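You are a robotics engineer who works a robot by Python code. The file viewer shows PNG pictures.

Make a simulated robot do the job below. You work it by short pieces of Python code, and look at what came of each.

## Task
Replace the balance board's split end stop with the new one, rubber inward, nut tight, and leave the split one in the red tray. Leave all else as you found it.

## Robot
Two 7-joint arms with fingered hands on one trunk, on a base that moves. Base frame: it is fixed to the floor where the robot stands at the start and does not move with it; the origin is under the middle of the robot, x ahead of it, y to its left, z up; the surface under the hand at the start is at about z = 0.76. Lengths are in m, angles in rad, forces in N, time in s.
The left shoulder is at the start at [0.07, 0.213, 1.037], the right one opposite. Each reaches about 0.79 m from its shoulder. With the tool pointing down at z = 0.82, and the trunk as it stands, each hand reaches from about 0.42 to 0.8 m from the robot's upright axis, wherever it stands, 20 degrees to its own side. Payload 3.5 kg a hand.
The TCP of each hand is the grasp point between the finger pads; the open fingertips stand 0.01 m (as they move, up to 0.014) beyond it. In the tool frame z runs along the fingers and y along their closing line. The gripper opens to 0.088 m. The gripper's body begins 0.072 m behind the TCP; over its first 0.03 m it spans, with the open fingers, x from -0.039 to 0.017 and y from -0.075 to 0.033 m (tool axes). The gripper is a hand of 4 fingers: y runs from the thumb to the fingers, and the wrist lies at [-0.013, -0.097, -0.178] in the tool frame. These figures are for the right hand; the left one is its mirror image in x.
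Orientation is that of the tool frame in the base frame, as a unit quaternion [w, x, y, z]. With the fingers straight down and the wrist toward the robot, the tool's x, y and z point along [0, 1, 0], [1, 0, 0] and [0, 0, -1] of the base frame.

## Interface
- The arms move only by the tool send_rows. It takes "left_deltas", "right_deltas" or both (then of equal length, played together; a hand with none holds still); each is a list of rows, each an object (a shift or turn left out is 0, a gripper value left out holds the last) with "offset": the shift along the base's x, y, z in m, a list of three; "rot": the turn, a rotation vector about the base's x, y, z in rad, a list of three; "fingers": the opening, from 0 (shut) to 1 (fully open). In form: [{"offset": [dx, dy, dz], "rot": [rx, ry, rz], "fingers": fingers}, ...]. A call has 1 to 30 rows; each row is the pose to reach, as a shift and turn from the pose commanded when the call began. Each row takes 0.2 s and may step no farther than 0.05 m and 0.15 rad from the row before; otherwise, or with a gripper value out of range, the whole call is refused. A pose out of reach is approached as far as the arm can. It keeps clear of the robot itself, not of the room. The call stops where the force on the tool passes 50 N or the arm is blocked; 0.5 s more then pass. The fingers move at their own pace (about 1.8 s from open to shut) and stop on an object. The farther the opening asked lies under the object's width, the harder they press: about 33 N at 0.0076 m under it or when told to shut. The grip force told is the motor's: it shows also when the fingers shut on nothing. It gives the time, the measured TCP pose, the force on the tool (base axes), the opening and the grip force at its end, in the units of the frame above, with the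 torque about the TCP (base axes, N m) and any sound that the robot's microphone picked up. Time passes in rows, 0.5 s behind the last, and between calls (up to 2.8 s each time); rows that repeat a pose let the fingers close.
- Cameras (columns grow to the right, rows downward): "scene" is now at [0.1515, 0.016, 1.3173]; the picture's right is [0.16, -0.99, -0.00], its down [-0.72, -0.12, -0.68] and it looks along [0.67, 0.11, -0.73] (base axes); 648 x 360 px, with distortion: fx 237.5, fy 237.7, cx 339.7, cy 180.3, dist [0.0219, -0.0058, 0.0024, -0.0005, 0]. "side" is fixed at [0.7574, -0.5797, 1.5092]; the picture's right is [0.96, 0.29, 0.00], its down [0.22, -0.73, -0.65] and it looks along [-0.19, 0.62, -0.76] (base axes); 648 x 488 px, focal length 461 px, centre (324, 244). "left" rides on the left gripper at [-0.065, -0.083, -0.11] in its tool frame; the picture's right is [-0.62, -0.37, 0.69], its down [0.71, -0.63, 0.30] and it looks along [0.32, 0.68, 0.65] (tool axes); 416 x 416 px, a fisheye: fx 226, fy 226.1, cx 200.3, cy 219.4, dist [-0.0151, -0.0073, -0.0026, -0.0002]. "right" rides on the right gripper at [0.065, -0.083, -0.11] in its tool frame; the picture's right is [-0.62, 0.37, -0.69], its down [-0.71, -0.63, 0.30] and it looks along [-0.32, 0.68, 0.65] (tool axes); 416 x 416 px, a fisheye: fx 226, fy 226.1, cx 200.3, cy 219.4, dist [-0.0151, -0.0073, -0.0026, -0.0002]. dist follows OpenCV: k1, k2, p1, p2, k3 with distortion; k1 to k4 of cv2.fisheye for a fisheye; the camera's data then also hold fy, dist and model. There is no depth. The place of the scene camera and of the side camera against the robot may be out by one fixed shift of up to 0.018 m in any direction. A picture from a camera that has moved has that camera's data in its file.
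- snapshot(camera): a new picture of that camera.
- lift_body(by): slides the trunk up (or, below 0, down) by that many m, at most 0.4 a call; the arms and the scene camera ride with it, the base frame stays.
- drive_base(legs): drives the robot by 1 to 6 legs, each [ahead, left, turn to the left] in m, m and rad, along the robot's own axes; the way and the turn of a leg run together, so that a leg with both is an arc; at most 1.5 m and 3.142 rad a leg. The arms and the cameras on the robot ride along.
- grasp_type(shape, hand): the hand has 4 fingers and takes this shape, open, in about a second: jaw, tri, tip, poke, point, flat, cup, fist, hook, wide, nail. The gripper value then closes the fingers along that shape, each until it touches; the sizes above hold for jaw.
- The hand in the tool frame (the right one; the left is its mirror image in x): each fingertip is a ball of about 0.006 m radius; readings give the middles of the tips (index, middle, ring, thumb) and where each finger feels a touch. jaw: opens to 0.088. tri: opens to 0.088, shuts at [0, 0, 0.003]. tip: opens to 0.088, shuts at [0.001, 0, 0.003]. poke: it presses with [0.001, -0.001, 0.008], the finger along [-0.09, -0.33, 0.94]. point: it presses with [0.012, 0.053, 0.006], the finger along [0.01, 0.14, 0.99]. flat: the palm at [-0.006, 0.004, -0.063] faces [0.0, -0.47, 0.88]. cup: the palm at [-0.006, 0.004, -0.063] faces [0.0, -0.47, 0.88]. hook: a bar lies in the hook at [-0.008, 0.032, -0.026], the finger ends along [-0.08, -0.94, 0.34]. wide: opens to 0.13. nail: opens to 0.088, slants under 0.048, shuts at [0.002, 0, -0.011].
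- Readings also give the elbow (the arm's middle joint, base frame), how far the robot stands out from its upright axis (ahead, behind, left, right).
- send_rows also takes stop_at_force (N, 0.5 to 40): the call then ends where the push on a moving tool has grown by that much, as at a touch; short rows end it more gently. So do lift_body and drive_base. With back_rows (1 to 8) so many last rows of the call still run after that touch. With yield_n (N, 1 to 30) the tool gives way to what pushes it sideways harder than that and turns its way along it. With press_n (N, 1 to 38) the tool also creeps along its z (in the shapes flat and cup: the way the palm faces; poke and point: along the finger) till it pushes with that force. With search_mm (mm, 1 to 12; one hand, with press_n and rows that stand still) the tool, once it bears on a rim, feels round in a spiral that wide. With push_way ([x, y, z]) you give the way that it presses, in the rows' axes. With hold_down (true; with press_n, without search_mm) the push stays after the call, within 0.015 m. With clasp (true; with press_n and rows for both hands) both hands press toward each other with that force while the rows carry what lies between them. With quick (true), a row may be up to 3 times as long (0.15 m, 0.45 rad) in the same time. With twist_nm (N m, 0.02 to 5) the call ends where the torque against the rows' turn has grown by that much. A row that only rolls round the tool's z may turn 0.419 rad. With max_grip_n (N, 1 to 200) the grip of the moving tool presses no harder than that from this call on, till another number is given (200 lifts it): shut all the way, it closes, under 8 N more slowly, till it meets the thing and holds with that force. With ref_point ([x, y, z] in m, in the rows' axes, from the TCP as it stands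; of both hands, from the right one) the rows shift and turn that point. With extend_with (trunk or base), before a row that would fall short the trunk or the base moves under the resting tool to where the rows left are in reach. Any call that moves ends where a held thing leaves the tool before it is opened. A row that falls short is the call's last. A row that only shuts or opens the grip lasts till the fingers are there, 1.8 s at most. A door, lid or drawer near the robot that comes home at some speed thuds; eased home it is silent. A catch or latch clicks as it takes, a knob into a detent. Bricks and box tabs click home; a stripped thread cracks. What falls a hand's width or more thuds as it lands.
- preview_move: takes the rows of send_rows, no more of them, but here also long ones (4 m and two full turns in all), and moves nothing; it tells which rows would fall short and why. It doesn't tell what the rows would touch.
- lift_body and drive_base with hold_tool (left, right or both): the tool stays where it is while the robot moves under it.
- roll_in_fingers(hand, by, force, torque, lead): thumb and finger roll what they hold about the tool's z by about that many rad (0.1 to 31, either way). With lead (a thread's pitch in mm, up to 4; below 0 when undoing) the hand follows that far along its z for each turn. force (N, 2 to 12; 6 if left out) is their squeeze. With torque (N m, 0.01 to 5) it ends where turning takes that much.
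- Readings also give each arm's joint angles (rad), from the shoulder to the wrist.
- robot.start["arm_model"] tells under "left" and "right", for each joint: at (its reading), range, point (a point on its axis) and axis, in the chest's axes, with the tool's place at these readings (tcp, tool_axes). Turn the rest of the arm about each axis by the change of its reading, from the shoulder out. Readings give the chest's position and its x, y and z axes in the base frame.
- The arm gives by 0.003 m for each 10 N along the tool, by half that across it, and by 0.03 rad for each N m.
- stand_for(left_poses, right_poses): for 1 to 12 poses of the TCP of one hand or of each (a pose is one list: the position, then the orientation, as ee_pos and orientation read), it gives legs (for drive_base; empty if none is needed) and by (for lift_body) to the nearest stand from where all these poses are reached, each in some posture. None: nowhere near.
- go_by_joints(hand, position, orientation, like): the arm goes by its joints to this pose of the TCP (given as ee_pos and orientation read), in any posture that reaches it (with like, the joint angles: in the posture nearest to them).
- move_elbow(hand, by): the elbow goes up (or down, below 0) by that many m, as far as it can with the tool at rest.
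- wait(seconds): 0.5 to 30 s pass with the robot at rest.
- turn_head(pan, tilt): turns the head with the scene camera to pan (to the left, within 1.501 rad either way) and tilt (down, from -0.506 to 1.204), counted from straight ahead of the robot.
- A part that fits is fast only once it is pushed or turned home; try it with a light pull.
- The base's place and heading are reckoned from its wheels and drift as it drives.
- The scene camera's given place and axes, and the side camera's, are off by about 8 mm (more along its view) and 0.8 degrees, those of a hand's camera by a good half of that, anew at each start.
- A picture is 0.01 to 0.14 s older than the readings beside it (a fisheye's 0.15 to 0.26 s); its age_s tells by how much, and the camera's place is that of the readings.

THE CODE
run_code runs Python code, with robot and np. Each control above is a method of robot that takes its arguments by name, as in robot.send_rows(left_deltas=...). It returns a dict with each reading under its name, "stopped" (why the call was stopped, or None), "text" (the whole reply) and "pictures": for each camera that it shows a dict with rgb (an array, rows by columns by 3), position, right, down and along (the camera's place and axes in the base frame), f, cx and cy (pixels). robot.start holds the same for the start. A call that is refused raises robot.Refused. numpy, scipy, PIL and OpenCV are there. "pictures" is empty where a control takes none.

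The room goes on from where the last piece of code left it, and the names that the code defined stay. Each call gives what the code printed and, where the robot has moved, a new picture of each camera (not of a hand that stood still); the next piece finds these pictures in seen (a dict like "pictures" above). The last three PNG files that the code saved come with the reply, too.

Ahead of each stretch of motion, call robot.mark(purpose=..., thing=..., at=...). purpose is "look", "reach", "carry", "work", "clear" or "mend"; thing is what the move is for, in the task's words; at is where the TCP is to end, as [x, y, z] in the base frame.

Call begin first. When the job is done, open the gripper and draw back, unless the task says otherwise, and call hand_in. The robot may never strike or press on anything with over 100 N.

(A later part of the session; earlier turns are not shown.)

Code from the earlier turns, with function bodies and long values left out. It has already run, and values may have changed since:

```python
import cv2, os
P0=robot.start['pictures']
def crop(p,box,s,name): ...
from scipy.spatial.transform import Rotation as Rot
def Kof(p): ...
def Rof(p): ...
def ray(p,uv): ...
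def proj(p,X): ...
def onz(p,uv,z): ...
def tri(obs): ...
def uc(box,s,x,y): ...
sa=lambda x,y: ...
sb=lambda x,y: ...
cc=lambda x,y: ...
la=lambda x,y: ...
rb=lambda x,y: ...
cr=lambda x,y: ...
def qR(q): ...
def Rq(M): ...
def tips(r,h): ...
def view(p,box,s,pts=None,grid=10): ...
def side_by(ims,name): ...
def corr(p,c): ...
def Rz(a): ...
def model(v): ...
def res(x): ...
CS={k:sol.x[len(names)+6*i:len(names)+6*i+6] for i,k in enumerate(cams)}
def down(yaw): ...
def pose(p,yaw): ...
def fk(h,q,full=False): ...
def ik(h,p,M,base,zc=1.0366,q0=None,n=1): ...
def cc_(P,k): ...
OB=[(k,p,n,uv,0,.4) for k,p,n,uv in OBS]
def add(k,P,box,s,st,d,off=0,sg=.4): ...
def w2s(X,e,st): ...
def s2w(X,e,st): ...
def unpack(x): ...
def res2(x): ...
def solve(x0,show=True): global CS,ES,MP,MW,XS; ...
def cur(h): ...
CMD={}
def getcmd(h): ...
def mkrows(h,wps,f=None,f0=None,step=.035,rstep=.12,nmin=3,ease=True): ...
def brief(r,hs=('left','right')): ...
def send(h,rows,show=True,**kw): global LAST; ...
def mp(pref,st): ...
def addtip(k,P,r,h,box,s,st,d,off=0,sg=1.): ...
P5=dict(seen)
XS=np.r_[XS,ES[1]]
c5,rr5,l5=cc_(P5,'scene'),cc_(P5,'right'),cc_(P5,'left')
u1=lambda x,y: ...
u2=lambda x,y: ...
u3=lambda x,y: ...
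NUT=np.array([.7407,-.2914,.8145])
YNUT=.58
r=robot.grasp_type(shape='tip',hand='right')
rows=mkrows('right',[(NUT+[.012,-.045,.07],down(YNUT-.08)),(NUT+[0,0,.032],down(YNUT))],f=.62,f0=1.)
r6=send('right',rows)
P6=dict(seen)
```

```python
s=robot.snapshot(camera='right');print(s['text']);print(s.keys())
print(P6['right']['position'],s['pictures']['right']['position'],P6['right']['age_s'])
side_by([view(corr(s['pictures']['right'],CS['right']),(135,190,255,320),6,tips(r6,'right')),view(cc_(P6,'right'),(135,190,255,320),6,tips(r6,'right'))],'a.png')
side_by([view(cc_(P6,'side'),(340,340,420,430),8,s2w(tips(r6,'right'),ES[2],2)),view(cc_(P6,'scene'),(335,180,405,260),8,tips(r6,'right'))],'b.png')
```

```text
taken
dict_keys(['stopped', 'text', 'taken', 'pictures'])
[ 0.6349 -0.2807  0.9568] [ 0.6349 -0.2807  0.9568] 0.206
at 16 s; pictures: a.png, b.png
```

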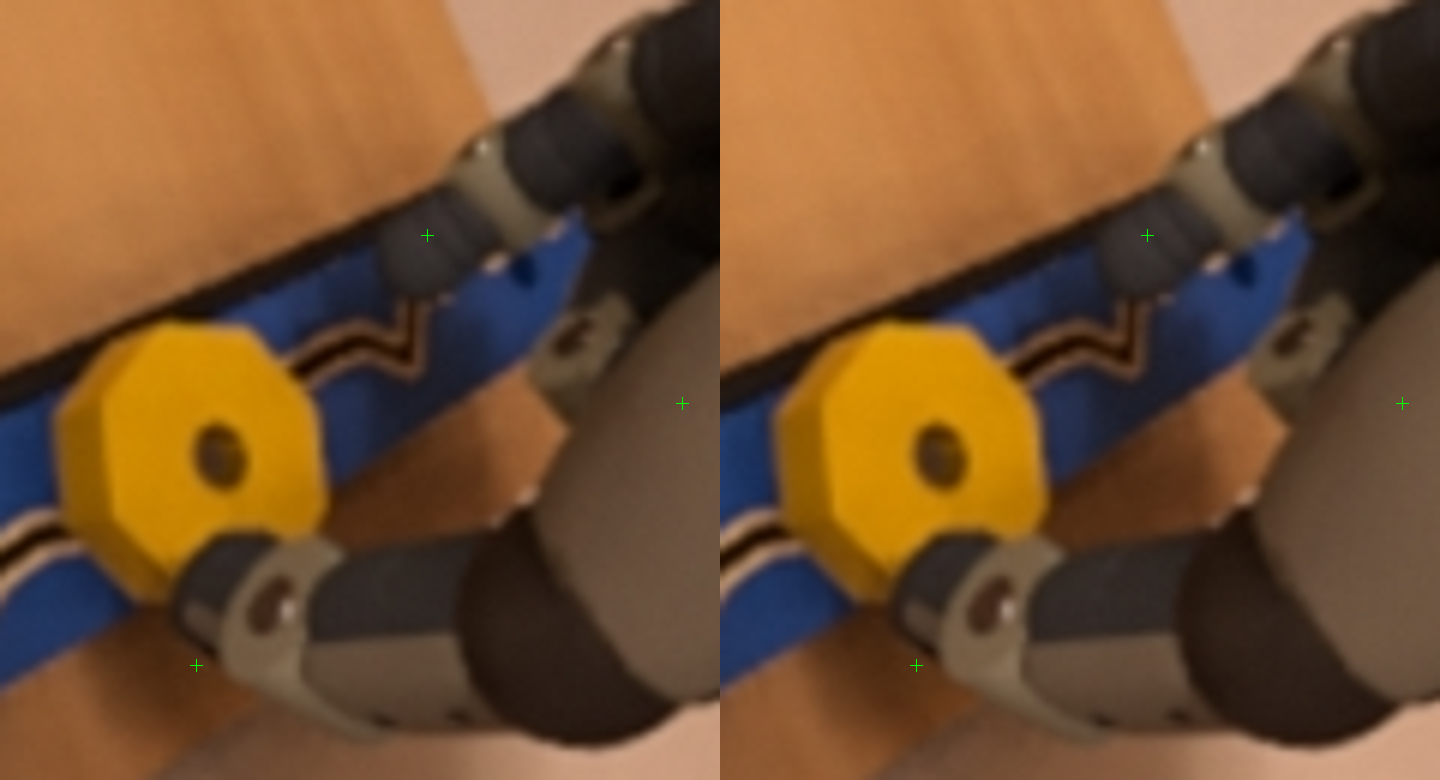

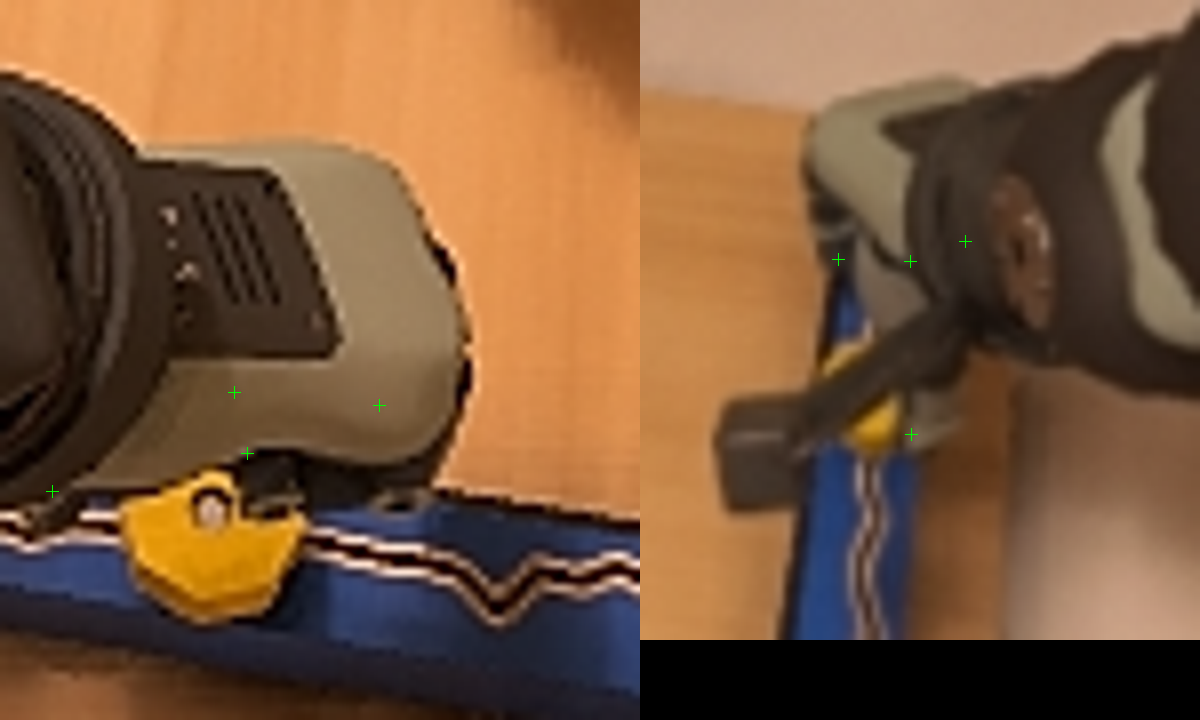

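```python
add('right',P6,(0,195),5,2,dict(shn=(250,641),snut=(858,355),shf=(1112,200),snlt=(9,621),snrt=(132,843),sfrt=(1171,172)))
solve(XS)
print(w2s(MW['snut'],ES[2],2),w2s(MW['shc'],ES[2],2),MP['byaw']+ES[2][2])
p6=cc_(P6,'right')
print(onz(p6,uc((0,195),5,858,355),.818))
for q in [(168,447),(193,668),(272,337),(412,345),(523,468),(547,637)]:
    v=onz(p6,uc((135,210),10,*q),.818)-onz(p6,uc((0,195),5,858,355),.818);print(v,np.hypot(*v[:2]),np.arctan2(v[1],v[0])%(np.pi/4))
for q,q2 in [((168,447),(88,500)),((193,668),(108,690))]:
    a=onz(p6,uc((135,210),10,*q),.818);d=ray(p6,uc((135,210),10,*q2));t=np.linalg.lstsq(d[:2,None],(a-p6['position'])[:2],rcond=None)[0];print(p6['position']+t*d)
view(p6,(135,190,255,320),8,np.vstack([mp('s',2),tips(r6,'right')])).save('a.png')
```

```text
{'bx': (0.706, 0.0006), 'by': (-0.0062, 0.0006), 'byaw': (0.1245, 0.0021), 'zb': (0.7785, 0.0006), 'half': (0.2944, 0.0006), 'Ls': (0.248, 0.0006), 'w': (0.029, 0.0002), 'h': (0.0232, 0.0003), 'hole': (0.0947, 0.0003), 'nuth': (0.017, 0.0003), 'nx': (0.6608, 0.0008), 'ny': (0.4148, 0.0007), 'nyaw': (0.1259, 0.003), 'nz': (0.788, 0.0006), 'o1u': (0.0, 0.0005), 'o1v': (0.0605, 0.0008), 'o2v': (-0.0406, 0.0006)}
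{'side': array([ 0.0049,  0.0028,  0.0036, -0.0081,  0.0035,  0.0015]), 'scene': array([ 0.0013, -0.0135,  0.0062, -0.0007,  0.0026,  0.0058]), 'left': array([ 0.001 ,  0.0056, -0.009 ,  0.0049, -0.0022,  0.0012]), 'right': array([-0.0054,  0.0041,  0.0051, -0.007 , -0.0082, -0.0024])}
[array([0., 0., 0.]), array([-0.0019, -0.0027, -0.0012]), array([-0.0021,  0.0065,  0.003 ])]
big [('side', 'snrt', 0, array([-0.,  1.])), ('side', 'sfrb', 0, array([-1.8, -0.3])), ('left', 'gnlt', 0, array([-1.1, -0.4])), ('left', 'gnrt', 0, array([-1.6,  0.3])), ('left', 'gnlb', 1, array([-1. , -0.1])), ('left', 'nnlt', 1, array([-0.7, -1.5])), ('scene', 'snrb', 2, array([-0.9, -0.7])), ('right', 'sflt', 2, array([0.8, 0.9])), ('right', 'shn', 2, array([0.1, 1.5])), ('right', 'snrt', 2, array([-1.1, -0.3])), ('right', 'sfrt', 2, array([4.8, 8.8]))]
[ 0.7403 -0.2903  0.8187] [ 0.7403 -0.2903  0.8018] 0.12751303260178495
[ 0.7408 -0.2904  0.818 ]
[-0.014   0.0122  0.    ] 0.018553775513604195 0.06938535105414223
[-0.0178 -0.003   0.    ] 0.018067446308620713 0.16525582675802664
[-0.002   0.0178  0.    ] 0.01793661440991441 0.11253695733765956
[0.011  0.0145 0.    ] 0.01817556257757019 0.13564759283626926
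[0.0182 0.0026 0.    ] 0.018396511784864428 0.1434518161628356
[ 0.0149 -0.0106  0.    ] 0.018269202043785848 0.166759404458509
[ 0.7268 -0.2799  0.8059]
[ 0.7229 -0.2937  0.8065]
at 16 s; pictures: a.png
```

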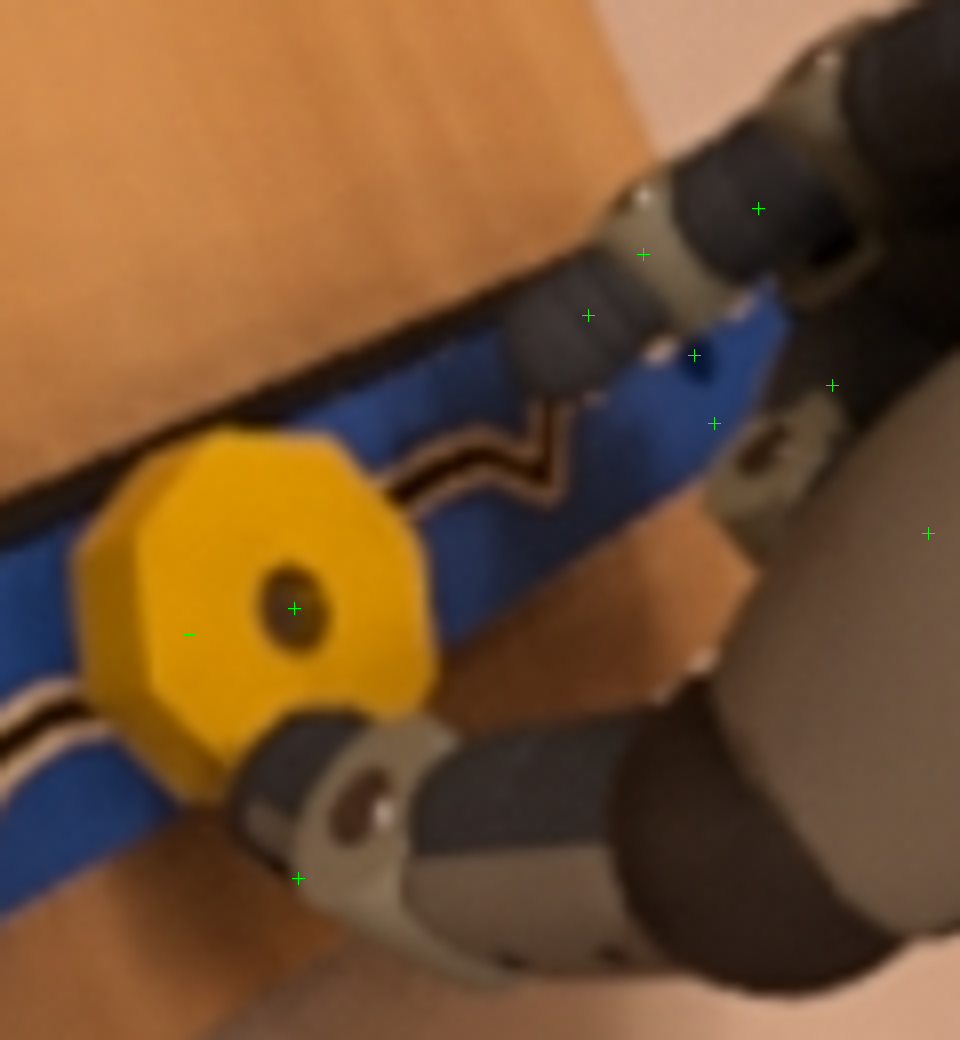

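```python
OB[:]=[o for o in OB if not(o[1] is P6['right'] and o[2]=='sfrt')]
solve(XS,False);print(w2s(MW['snut'],ES[2],2))
CMD.clear()
NUT=np.array([.7405,-.2904,.815]);YNUT=.54
robot.mark(purpose='reach',thing='nut',at=list(NUT))
rows=mkrows('right',[(NUT,down(YNUT))],step=.011)
rows.append(dict(rows[-1],fingers=0.))
r7=send('right',rows,max_grip_n=8)
P7=None
```

```text
[ 0.7403 -0.2904  0.8188]
t 20.0 stopped: None
   right_ee_pos: [0.7403, -0.2906, 0.8158]
   right_orientation: [-0.003, 0.494, 0.869, 0.001]
   right_contact_force: [1.2, 0.8, -0.3]
   right_wrist_torque: [0.01, -0.03, -0.02]
   right_gripper_width: 0.0254
   right_grip_force: 7.8
   right_shape: tip
   right_fingertips: [[0.0004, 0.0188, 0.0039], [-0.007, -0.0029, -0.0474], [-0.0208, -0.0058, -0.053], [0.0003, -0.0219, 0.0023]]
   right_touch: [[0.0006, 0.0156, 0.0042], -, -, [-0.0008, -0.0171, 0.0028]]
   right_joint angles: [2.442, -0.175, 0.508, 1.979, 0.211, 0.192, -0.005]
   right_elbow: [0.5518, -0.4745, 1.2407]
   right joints allow a turn about the tool's z of: [0.175, -3.491]
at 20 s; pictures: scene, right, side
```

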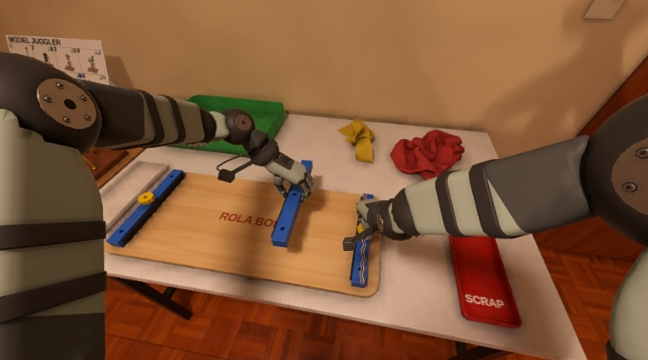

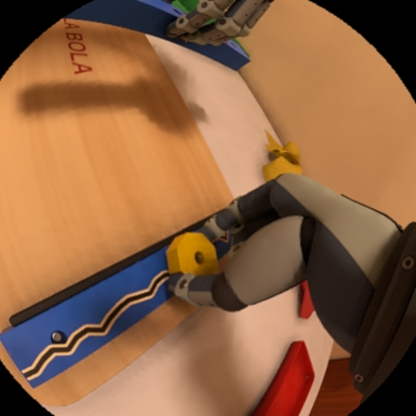

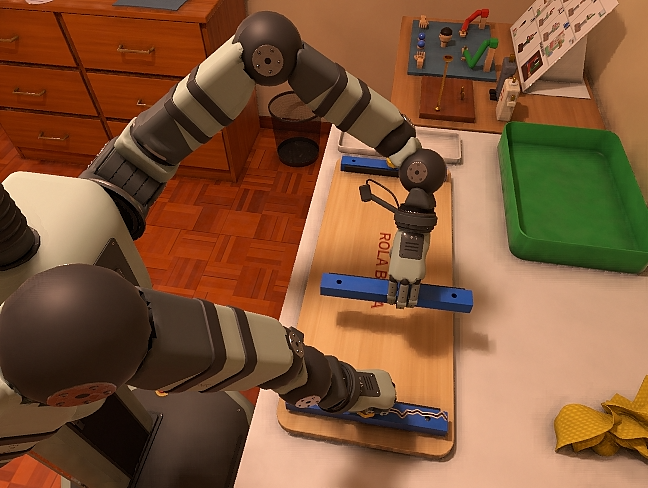

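```python
P7=dict(seen);p7=cc_(P7,'right')
view(p7,(150,195,260,315),8,np.vstack([mp('s',2),tips(r7,'right')])).save('a.png')
view(p7,(0,270,140,400),7,np.vstack([mp('s',2)])).save('b.png')
print(P7['right']['position'])
```

```text
[ 0.637  -0.2777  0.9267]
at 20 s; pictures: a.png, b.png
```

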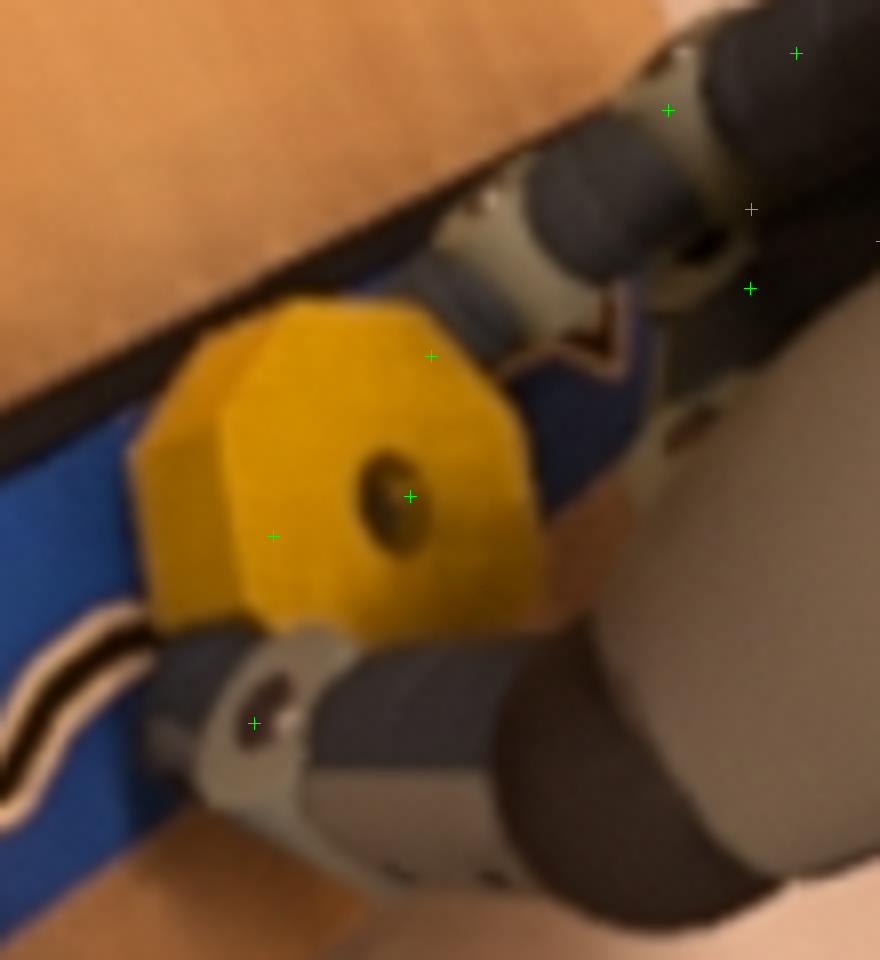

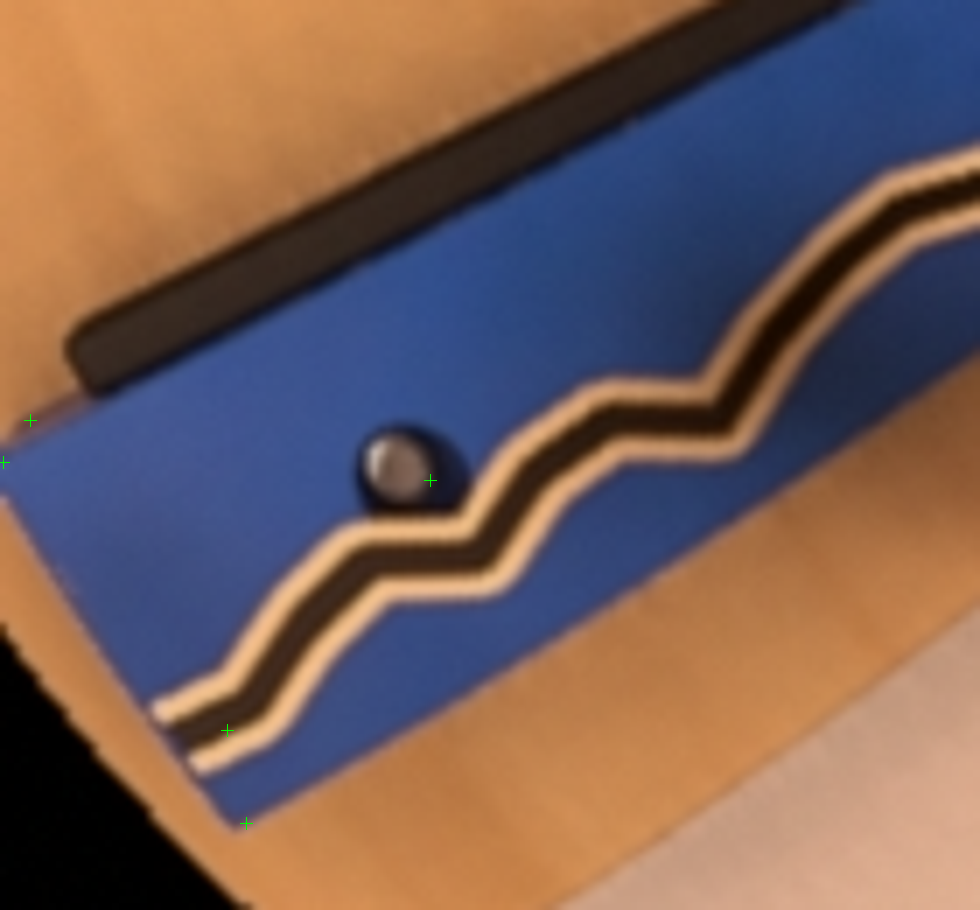

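```python
robot.mark(purpose='work',thing='nut',at=[.7403,-.2906,.8175])
r8=robot.roll_in_fingers(hand='right',by=-6.28,force=8,torque=.8,lead=-1.5);LAST=r8;CMD.clear()
brief(r8,('right',))
```

```text
t 55.5 stopped: None
   right_ee_pos: [0.7402, -0.2929, 0.8184]
   right_orientation: [0.004, 0.869, -0.494, -0.005]
   right_contact_force: [0.3, 0.0, -0.2]
   right_mean force: [-0.32, 0.04, -0.08]
   right_wrist_torque: [0.02, -0.01, -0.02]
   right_gripper_width: 0.0357
   right_grip_force: 0.1
   right_shape: tip
   right_fingertips: [[-0.0009, 0.0245, 0.0027], [-0.0069, -0.0029, -0.0396], [-0.0205, -0.0057, -0.0473], [-0.001, -0.0249, 0.0028]]
   right_joint angles: [1.689, -0.321, 0.421, 0.494, -0.808, -2.018, -2.182]
   right_elbow: [0.6215, -0.4274, 1.0463]
   fingers rolled: -6.283
   strokes: 4
at 56 s; pictures: scene, right, side
```

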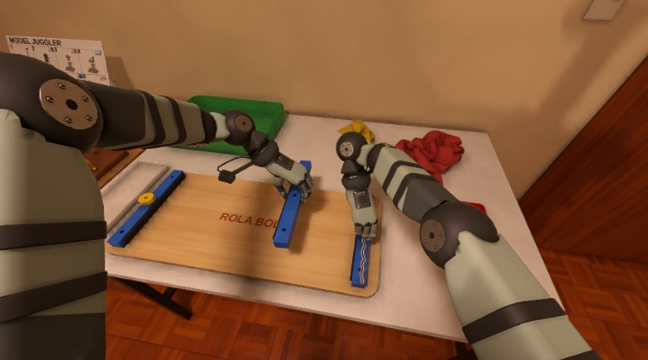

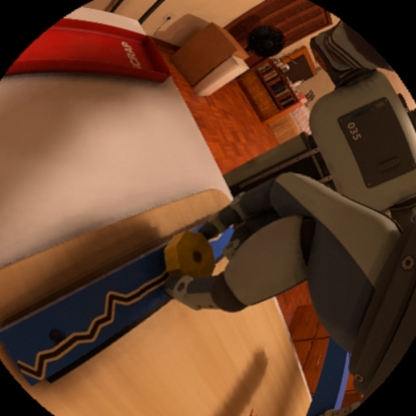

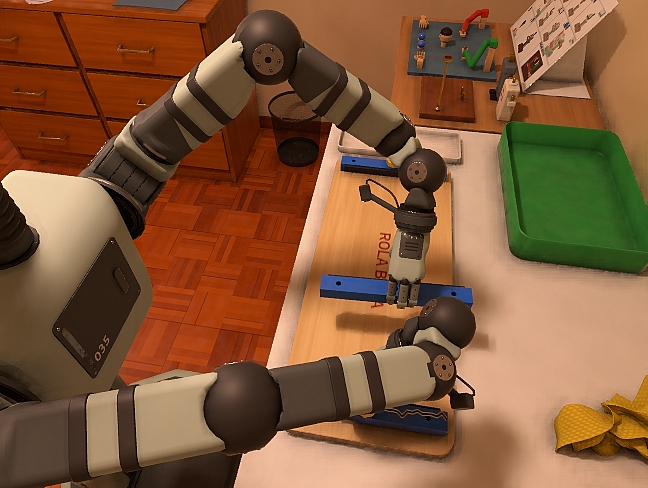

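```python
print(r8['text'])
P8=dict(seen);p8=cc_(P8,'right')
def bright(p,g=1.8):
    q=dict(p);q['rgb']=(255*np.clip(p['rgb']/255.*g,0,1)**.8).astype(np.uint8);return q
view(bright(p8),(150,195,260,315),8,np.vstack([mp('s',2),tips(r8,'right')])).save('a.png')
view(bright(p8),(0,270,140,400),7,np.vstack([mp('s',2)])).save('b.png')
side_by([view(cc_(P8,'scene'),(335,185,395,300),8,mp('s',2)),view(cc_(P8,'side'),(340,370,470,470),6,np.array([MW[k] for k in MW if k[0]=='s']))],'c.png')
```

```text
time_s: 55.5
left_ee_pos: [0.7432, -0.1157, 0.8749]
left_orientation: [0.002, 0.998, 0.064, -0.002]
left_contact_force: [0.8, -0.8, -1.1]
left_mean force: [0.28, 0.04, -1.38]
left_wrist_torque: [0.01, -0.03, 0.0]
left_gripper_width: 0.0216
left_grip_force: 25.4
left_shape: jaw
left_fingertips: [[-0.005, 0.0178, 0.0046], [0.0093, 0.0179, 0.0028], [0.0226, 0.0183, 0.0002], [-0.0007, -0.0227, 0.0032]]
left_touch: [[-0.0058, 0.0149, 0.0041], [0.0101, 0.0148, 0.0034], [0.0228, 0.0142, -0.0004], [-0.0015, -0.0201, 0.0034]]
left_joint angles: [2.356, 0.284, -0.07, 1.536, -0.735, -0.817, -1.271]
left_elbow: [0.5101, -0.0309, 1.22]
right_ee_pos: [0.7402, -0.2929, 0.8184]
right_orientation: [0.004, 0.869, -0.494, -0.005]
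right_contact_force: [0.3, 0.0, -0.2]
right_mean force: [-0.32, 0.04, -0.08]
right_wrist_torque: [0.02, -0.01, -0.02]
right_gripper_width: 0.0357
right_grip_force: 0.1
right_shape: tip
right_fingertips: [[-0.0009, 0.0245, 0.0027], [-0.0069, -0.0029, -0.0396], [-0.0205, -0.0057, -0.0473], [-0.001, -0.0249, 0.0028]]
right_joint angles: [1.689, -0.321, 0.421, 0.494, -0.808, -2.018, -2.182]
right_elbow: [0.6215, -0.4274, 1.0463]
trunk travel left (down, up): [-0.602, 0.238]
robot x, y, heading: [0.2552, -0.36, 0.127]
stands out: [0.623, 0.265, 0.381, 0.279]
chest position: [0.2652, -0.3617, 1.0377]
chest axes: [[0.9919, 0.1266, -0.0041], [-0.1266, 0.992, -0.0013], [0.0039, 0.0018, 1.0]]
head pan, tilt: [0.161, 0.817]
fingers rolled: -6.283
strokes: 4
at 56 s; pictures: a.png, b.png, c.png
```

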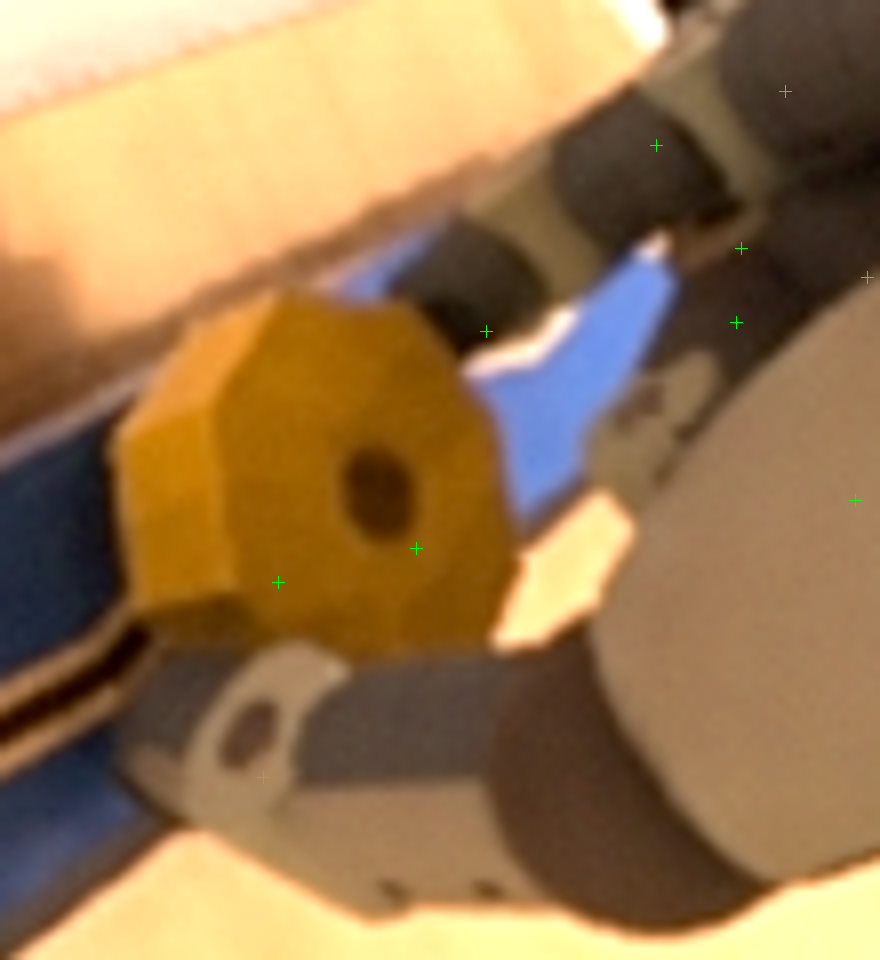

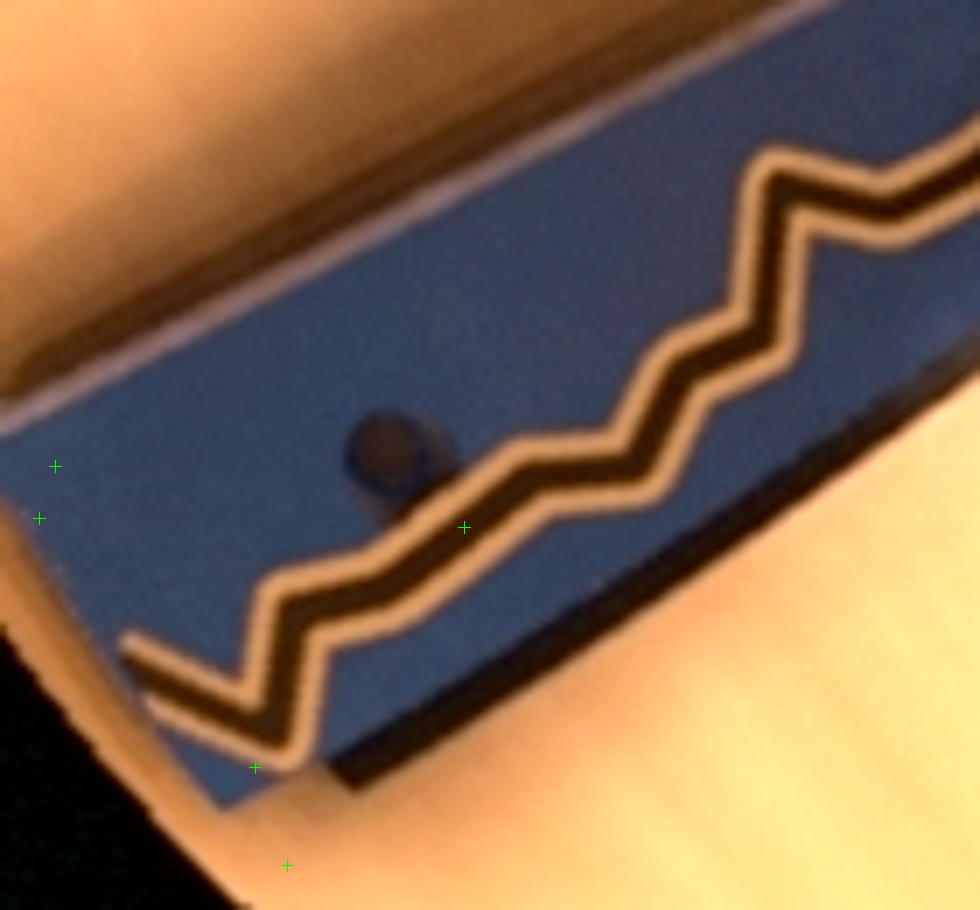

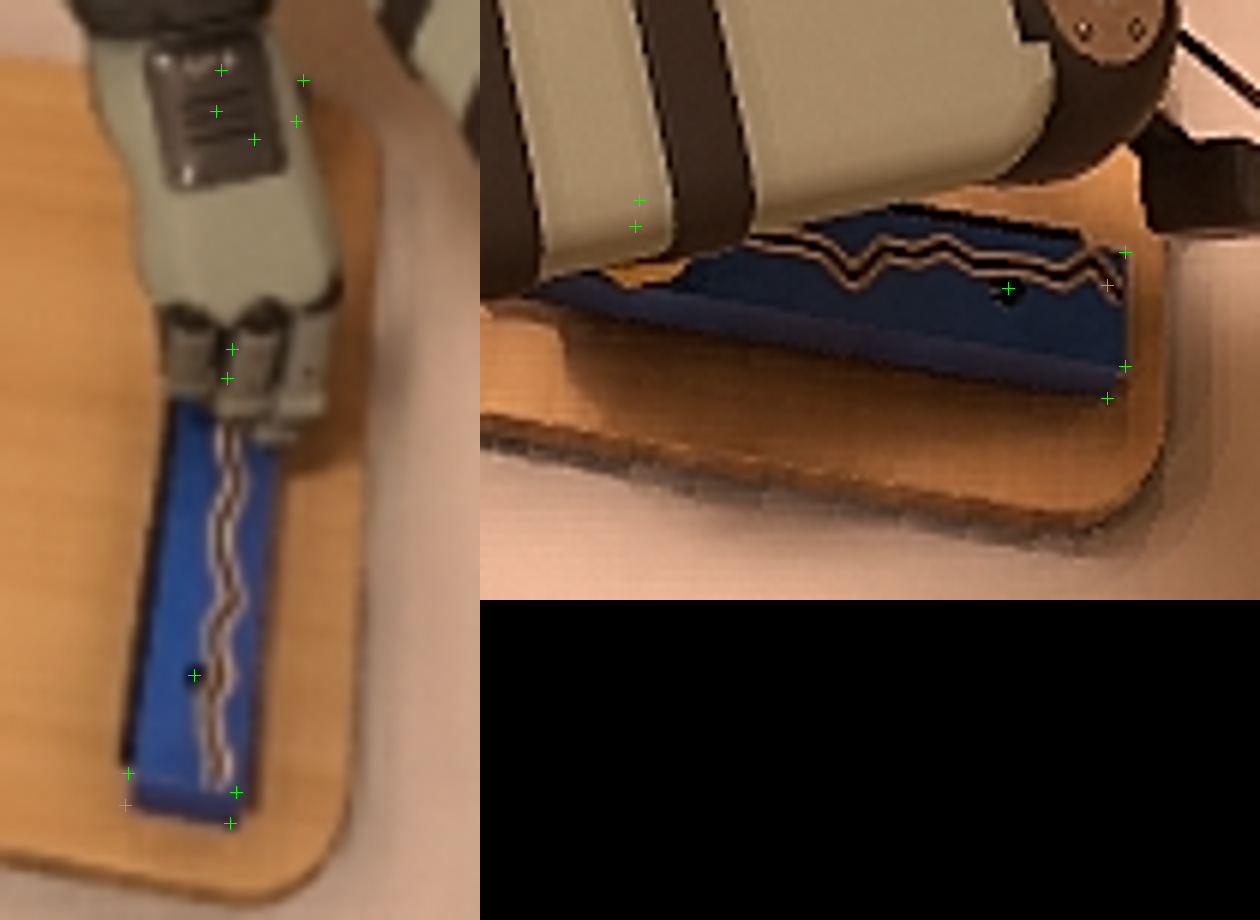

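```python
s=robot.snapshot(camera='left');L8=s['pictures']['left']
pp=np.vstack([mp('s',2)])
side_by([view(cc_(P5,'left'),(170,125,230,190),11,pp),view(corr(L8,CS['left']),(170,125,230,190),11,pp)],'a.png')
view(corr(L8,CS['left']),(0,0,416,416),3).save('b.png')
```

```text
at 56 s; pictures: a.png, b.png
```

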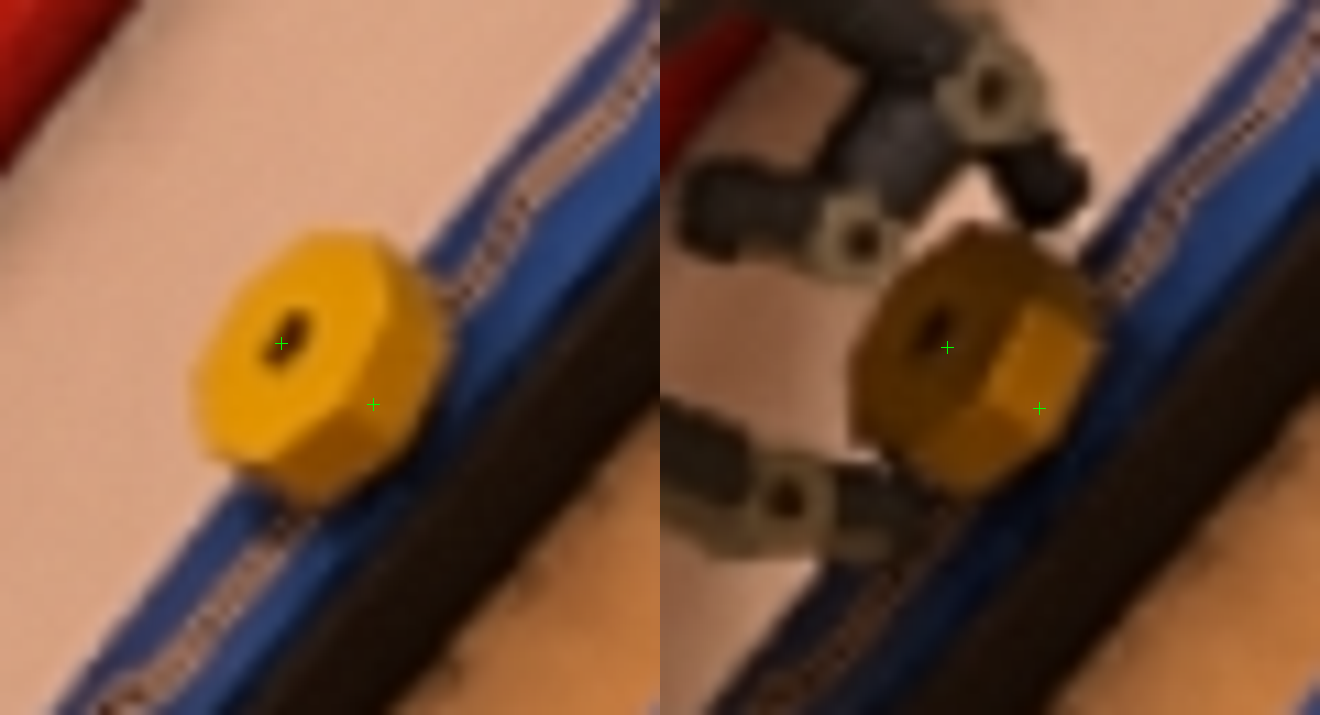

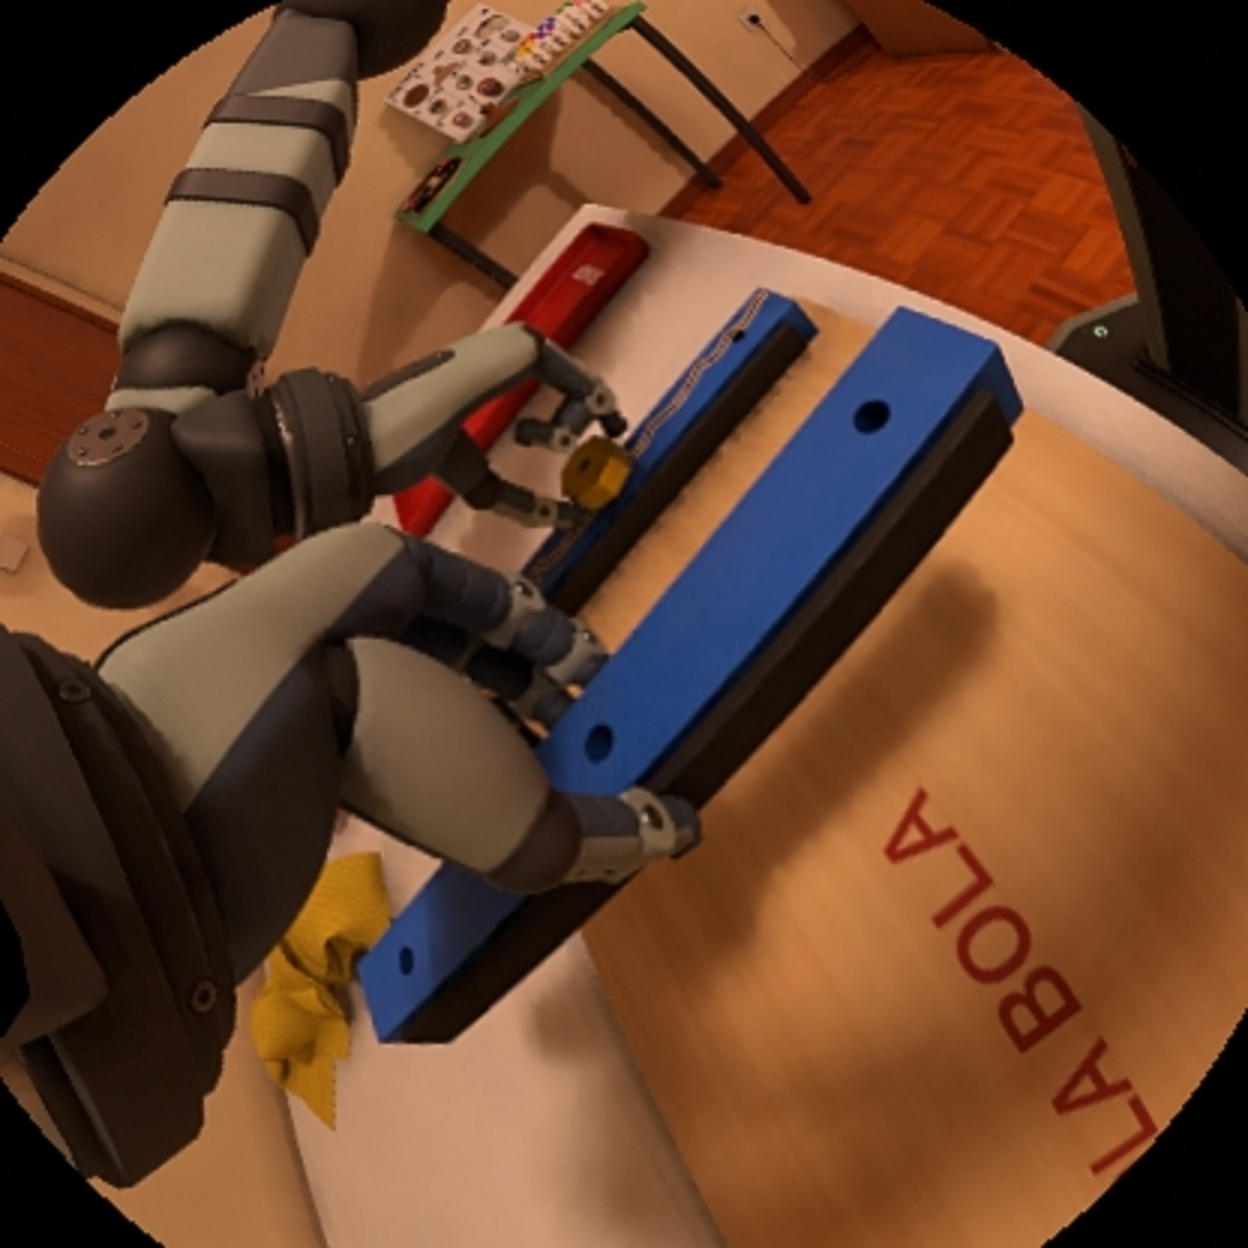

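```python
def gray(p): return cv2.cvtColor(p['rgb'],cv2.COLOR_RGB2GRAY).astype(np.float32)
def shift(pa,pb,box):
    a=gray(pa)[box[1]:box[3],box[0]:box[2]];b=gray(pb)[box[1]:box[3],box[0]:box[2]]
    w=np.eye(2,3,dtype=np.float32)
    c,w=cv2.findTransformECC(a,b,w,cv2.MOTION_TRANSLATION,(3,100,1e-5),None,1);return w[:,2],c
print(shift(P5['left'],L8,(222,92,275,140)),shift(P5['left'],L8,(210,115,245,150)))
def blob(p,uv,r=4):
    g=p['rgb'].astype(float).sum(2);u,v=int(round(uv[0])),int(round(uv[1]))
    a=g[v-r:v+r+1,u-r:u+r+1];t=(np.median(a)+a.min())/2;w=np.clip(t+.3*(np.median(a)-t)-a,0,None)
    yy,xx=np.mgrid[v-r:v+r+1,u-r:u+r+1];return np.array([(w*xx).sum(),(w*yy).sum()])/w.sum()
a=blob(P5['left'],uc((170,125),11,287,338),3);b=blob(L8,uc((170,125),11,275,328),3);print(a,b,b-a)
e=(proj(cc_(P5,'left'),[.7403,-.2904,.8198])-proj(cc_(P5,'left'),[.7403,-.2904,.8188]));print(e)
```

```text
(array([-0.7106, -0.0981], dtype=float32), 0.9877074199211937) (array([ 0.501, -1.332], dtype=float32), 0.9774176022271086)
[195.7194 155.4637] [194.4309 154.6165] [-1.2885 -0.8472]
[-0.5069 -0.3354]
at 56 s; pictures: none, as the robot has not moved
```

```python
CMD.clear()
p,M=cur('right')
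tgt=np.array([.7403,-.2906,.8176])
robot.mark(purpose='work',thing='nut',at=list(tgt))
n=9;tot=-(np.pi-.25)
rows=[{'offset':list((tgt-p)*(i+1)/n),'rot':[0,0,tot*(i+1)/n],'fingers':.56} for i in range(n)]
for w in rows[:-1]: pass
try:
    print(robot.preview_move(right_deltas=rows)['text'])
except robot.Refused as e: print('refused',e)
```

```text
every row is in reach
right fingertips at the last pose, as now bent (base frame): [[0.757, -0.274, 0.815], [0.742, -0.298, 0.858], [0.75, -0.31, 0.865], [0.722, -0.309, 0.814]]
at 56 s; pictures: scene, side
```

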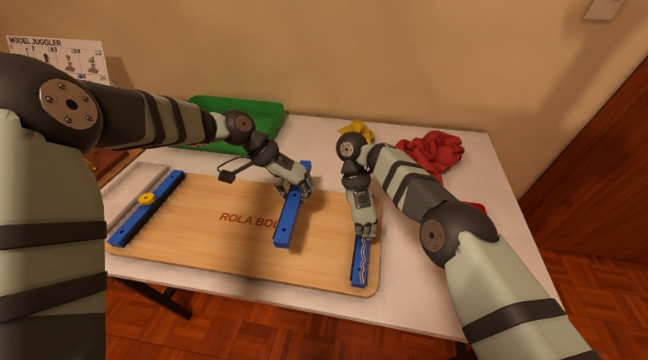

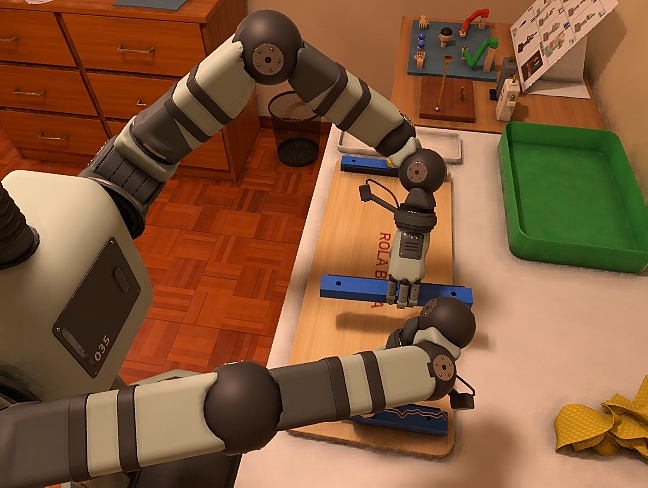

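```python
n=21;tot=-(np.pi-.1)
Mt=down(.64)
err=Rot.from_matrix(Mt@(Rz(tot)@M).T).as_rotvec()
rows=[{'offset':list((tgt-p)*(i+1)/n),'rot':list(Rot.from_matrix(Rot.from_rotvec(err*(i+1)/n).as_matrix()@Rz(tot*(i+1)/n)).as_rotvec()),'fingers':.6} for i in range(n)]
r9=send('right',rows,max_grip_n=200)
if r9['stopped'] is None:
    r10=robot.roll_in_fingers(hand='right',by=-6.28,force=6,lead=-1.75);LAST=r10;CMD.clear()
    brief(r10,('right',))
```

```text
t 60.8 stopped: None
   right_ee_pos: [0.7403, -0.2898, 0.8176]
   right_orientation: [0.0, 0.449, 0.894, -0.003]
   right_contact_force: [0.2, 0.7, 0.4]
   right_wrist_torque: [0.0, -0.02, -0.01]
   right_gripper_width: 0.0503
   right_grip_force: 0.2
   right_shape: tip
   right_fingertips: [[0.0001, 0.0327, 0.003], [-0.0069, -0.0029, -0.0396], [-0.0214, -0.0062, -0.0456], [-0.0007, -0.0327, 0.0016]]
   right_joint angles: [2.372, -0.049, 0.59, 1.967, 0.276, 0.185, -0.204]
   right_elbow: [0.5707, -0.5068, 1.2308]
   right joints allow a turn about the tool's z of: [0.524, -3.316]
t 101.2 stopped: None
   right_ee_pos: [0.7404, -0.2926, 0.8189]
   right_orientation: [0.003, 0.451, 0.893, -0.003]
   right_contact_force: [-0.1, 0.4, -0.2]
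   right_mean force: [-0.17, 0.28, -0.3]
   right_wrist_torque: [0.01, -0.05, -0.02]
   right_gripper_width: 0.0392
   right_grip_force: 0.0
   right_shape: tip
   right_fingertips: [[0.0001, 0.0262, 0.0028], [-0.0069, -0.0029, -0.0396], [-0.0206, -0.0061, -0.0479], [-0.0003, -0.0269, 0.0027]]
   right_joint angles: [2.391, -0.082, 0.552, 1.969, 0.234, 0.187, -0.182]
   right_elbow: [0.567, -0.5006, 1.2384]
   fingers rolled: -6.283
   strokes: 4
at 101 s; pictures: scene, right, side
```

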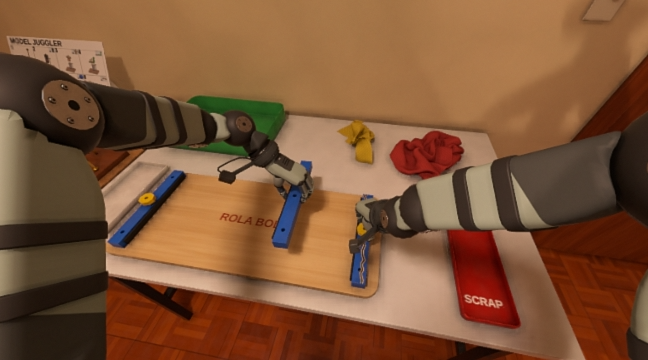

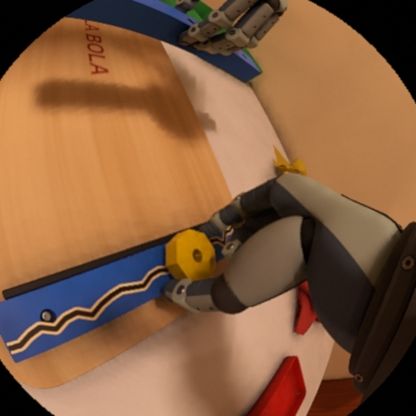

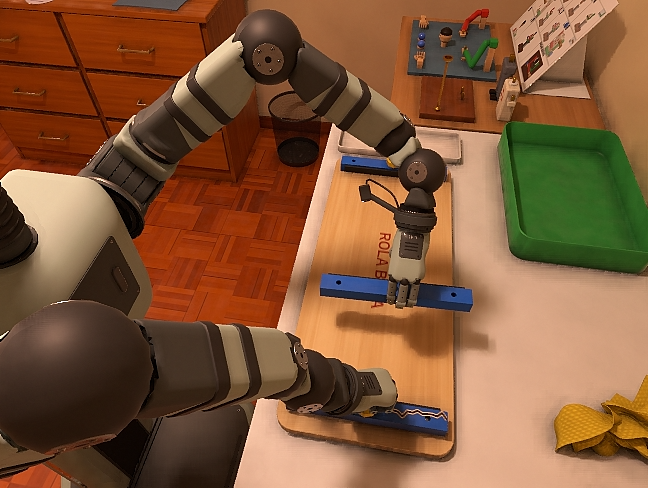

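```python
P10=dict(seen)
L10=robot.snapshot(camera='left')['pictures']['left']
side_by([view(cc_(P5,'left'),(160,115,240,195),8,pp),view(corr(L10,CS['left']),(160,115,240,195),8,pp)],'a.png')
side_by([view(cc_(P7,'right'),(150,205,240,315),8,pp),view(cc_(P10,'right'),(150,205,240,315),8,pp)],'b.png')
side_by([view(cc_(P5,'left'),(215,85,285,145),10,pp),view(corr(L10,CS['left']),(215,85,285,145),10,pp)],'c.png')
print(shift(P5['left'],L10,(232,92,275,125)))
```

```text
(array([-0.6808, -0.0874], dtype=float32), 0.9923193941709961)
at 101 s; pictures: a.png, b.png, c.png
```

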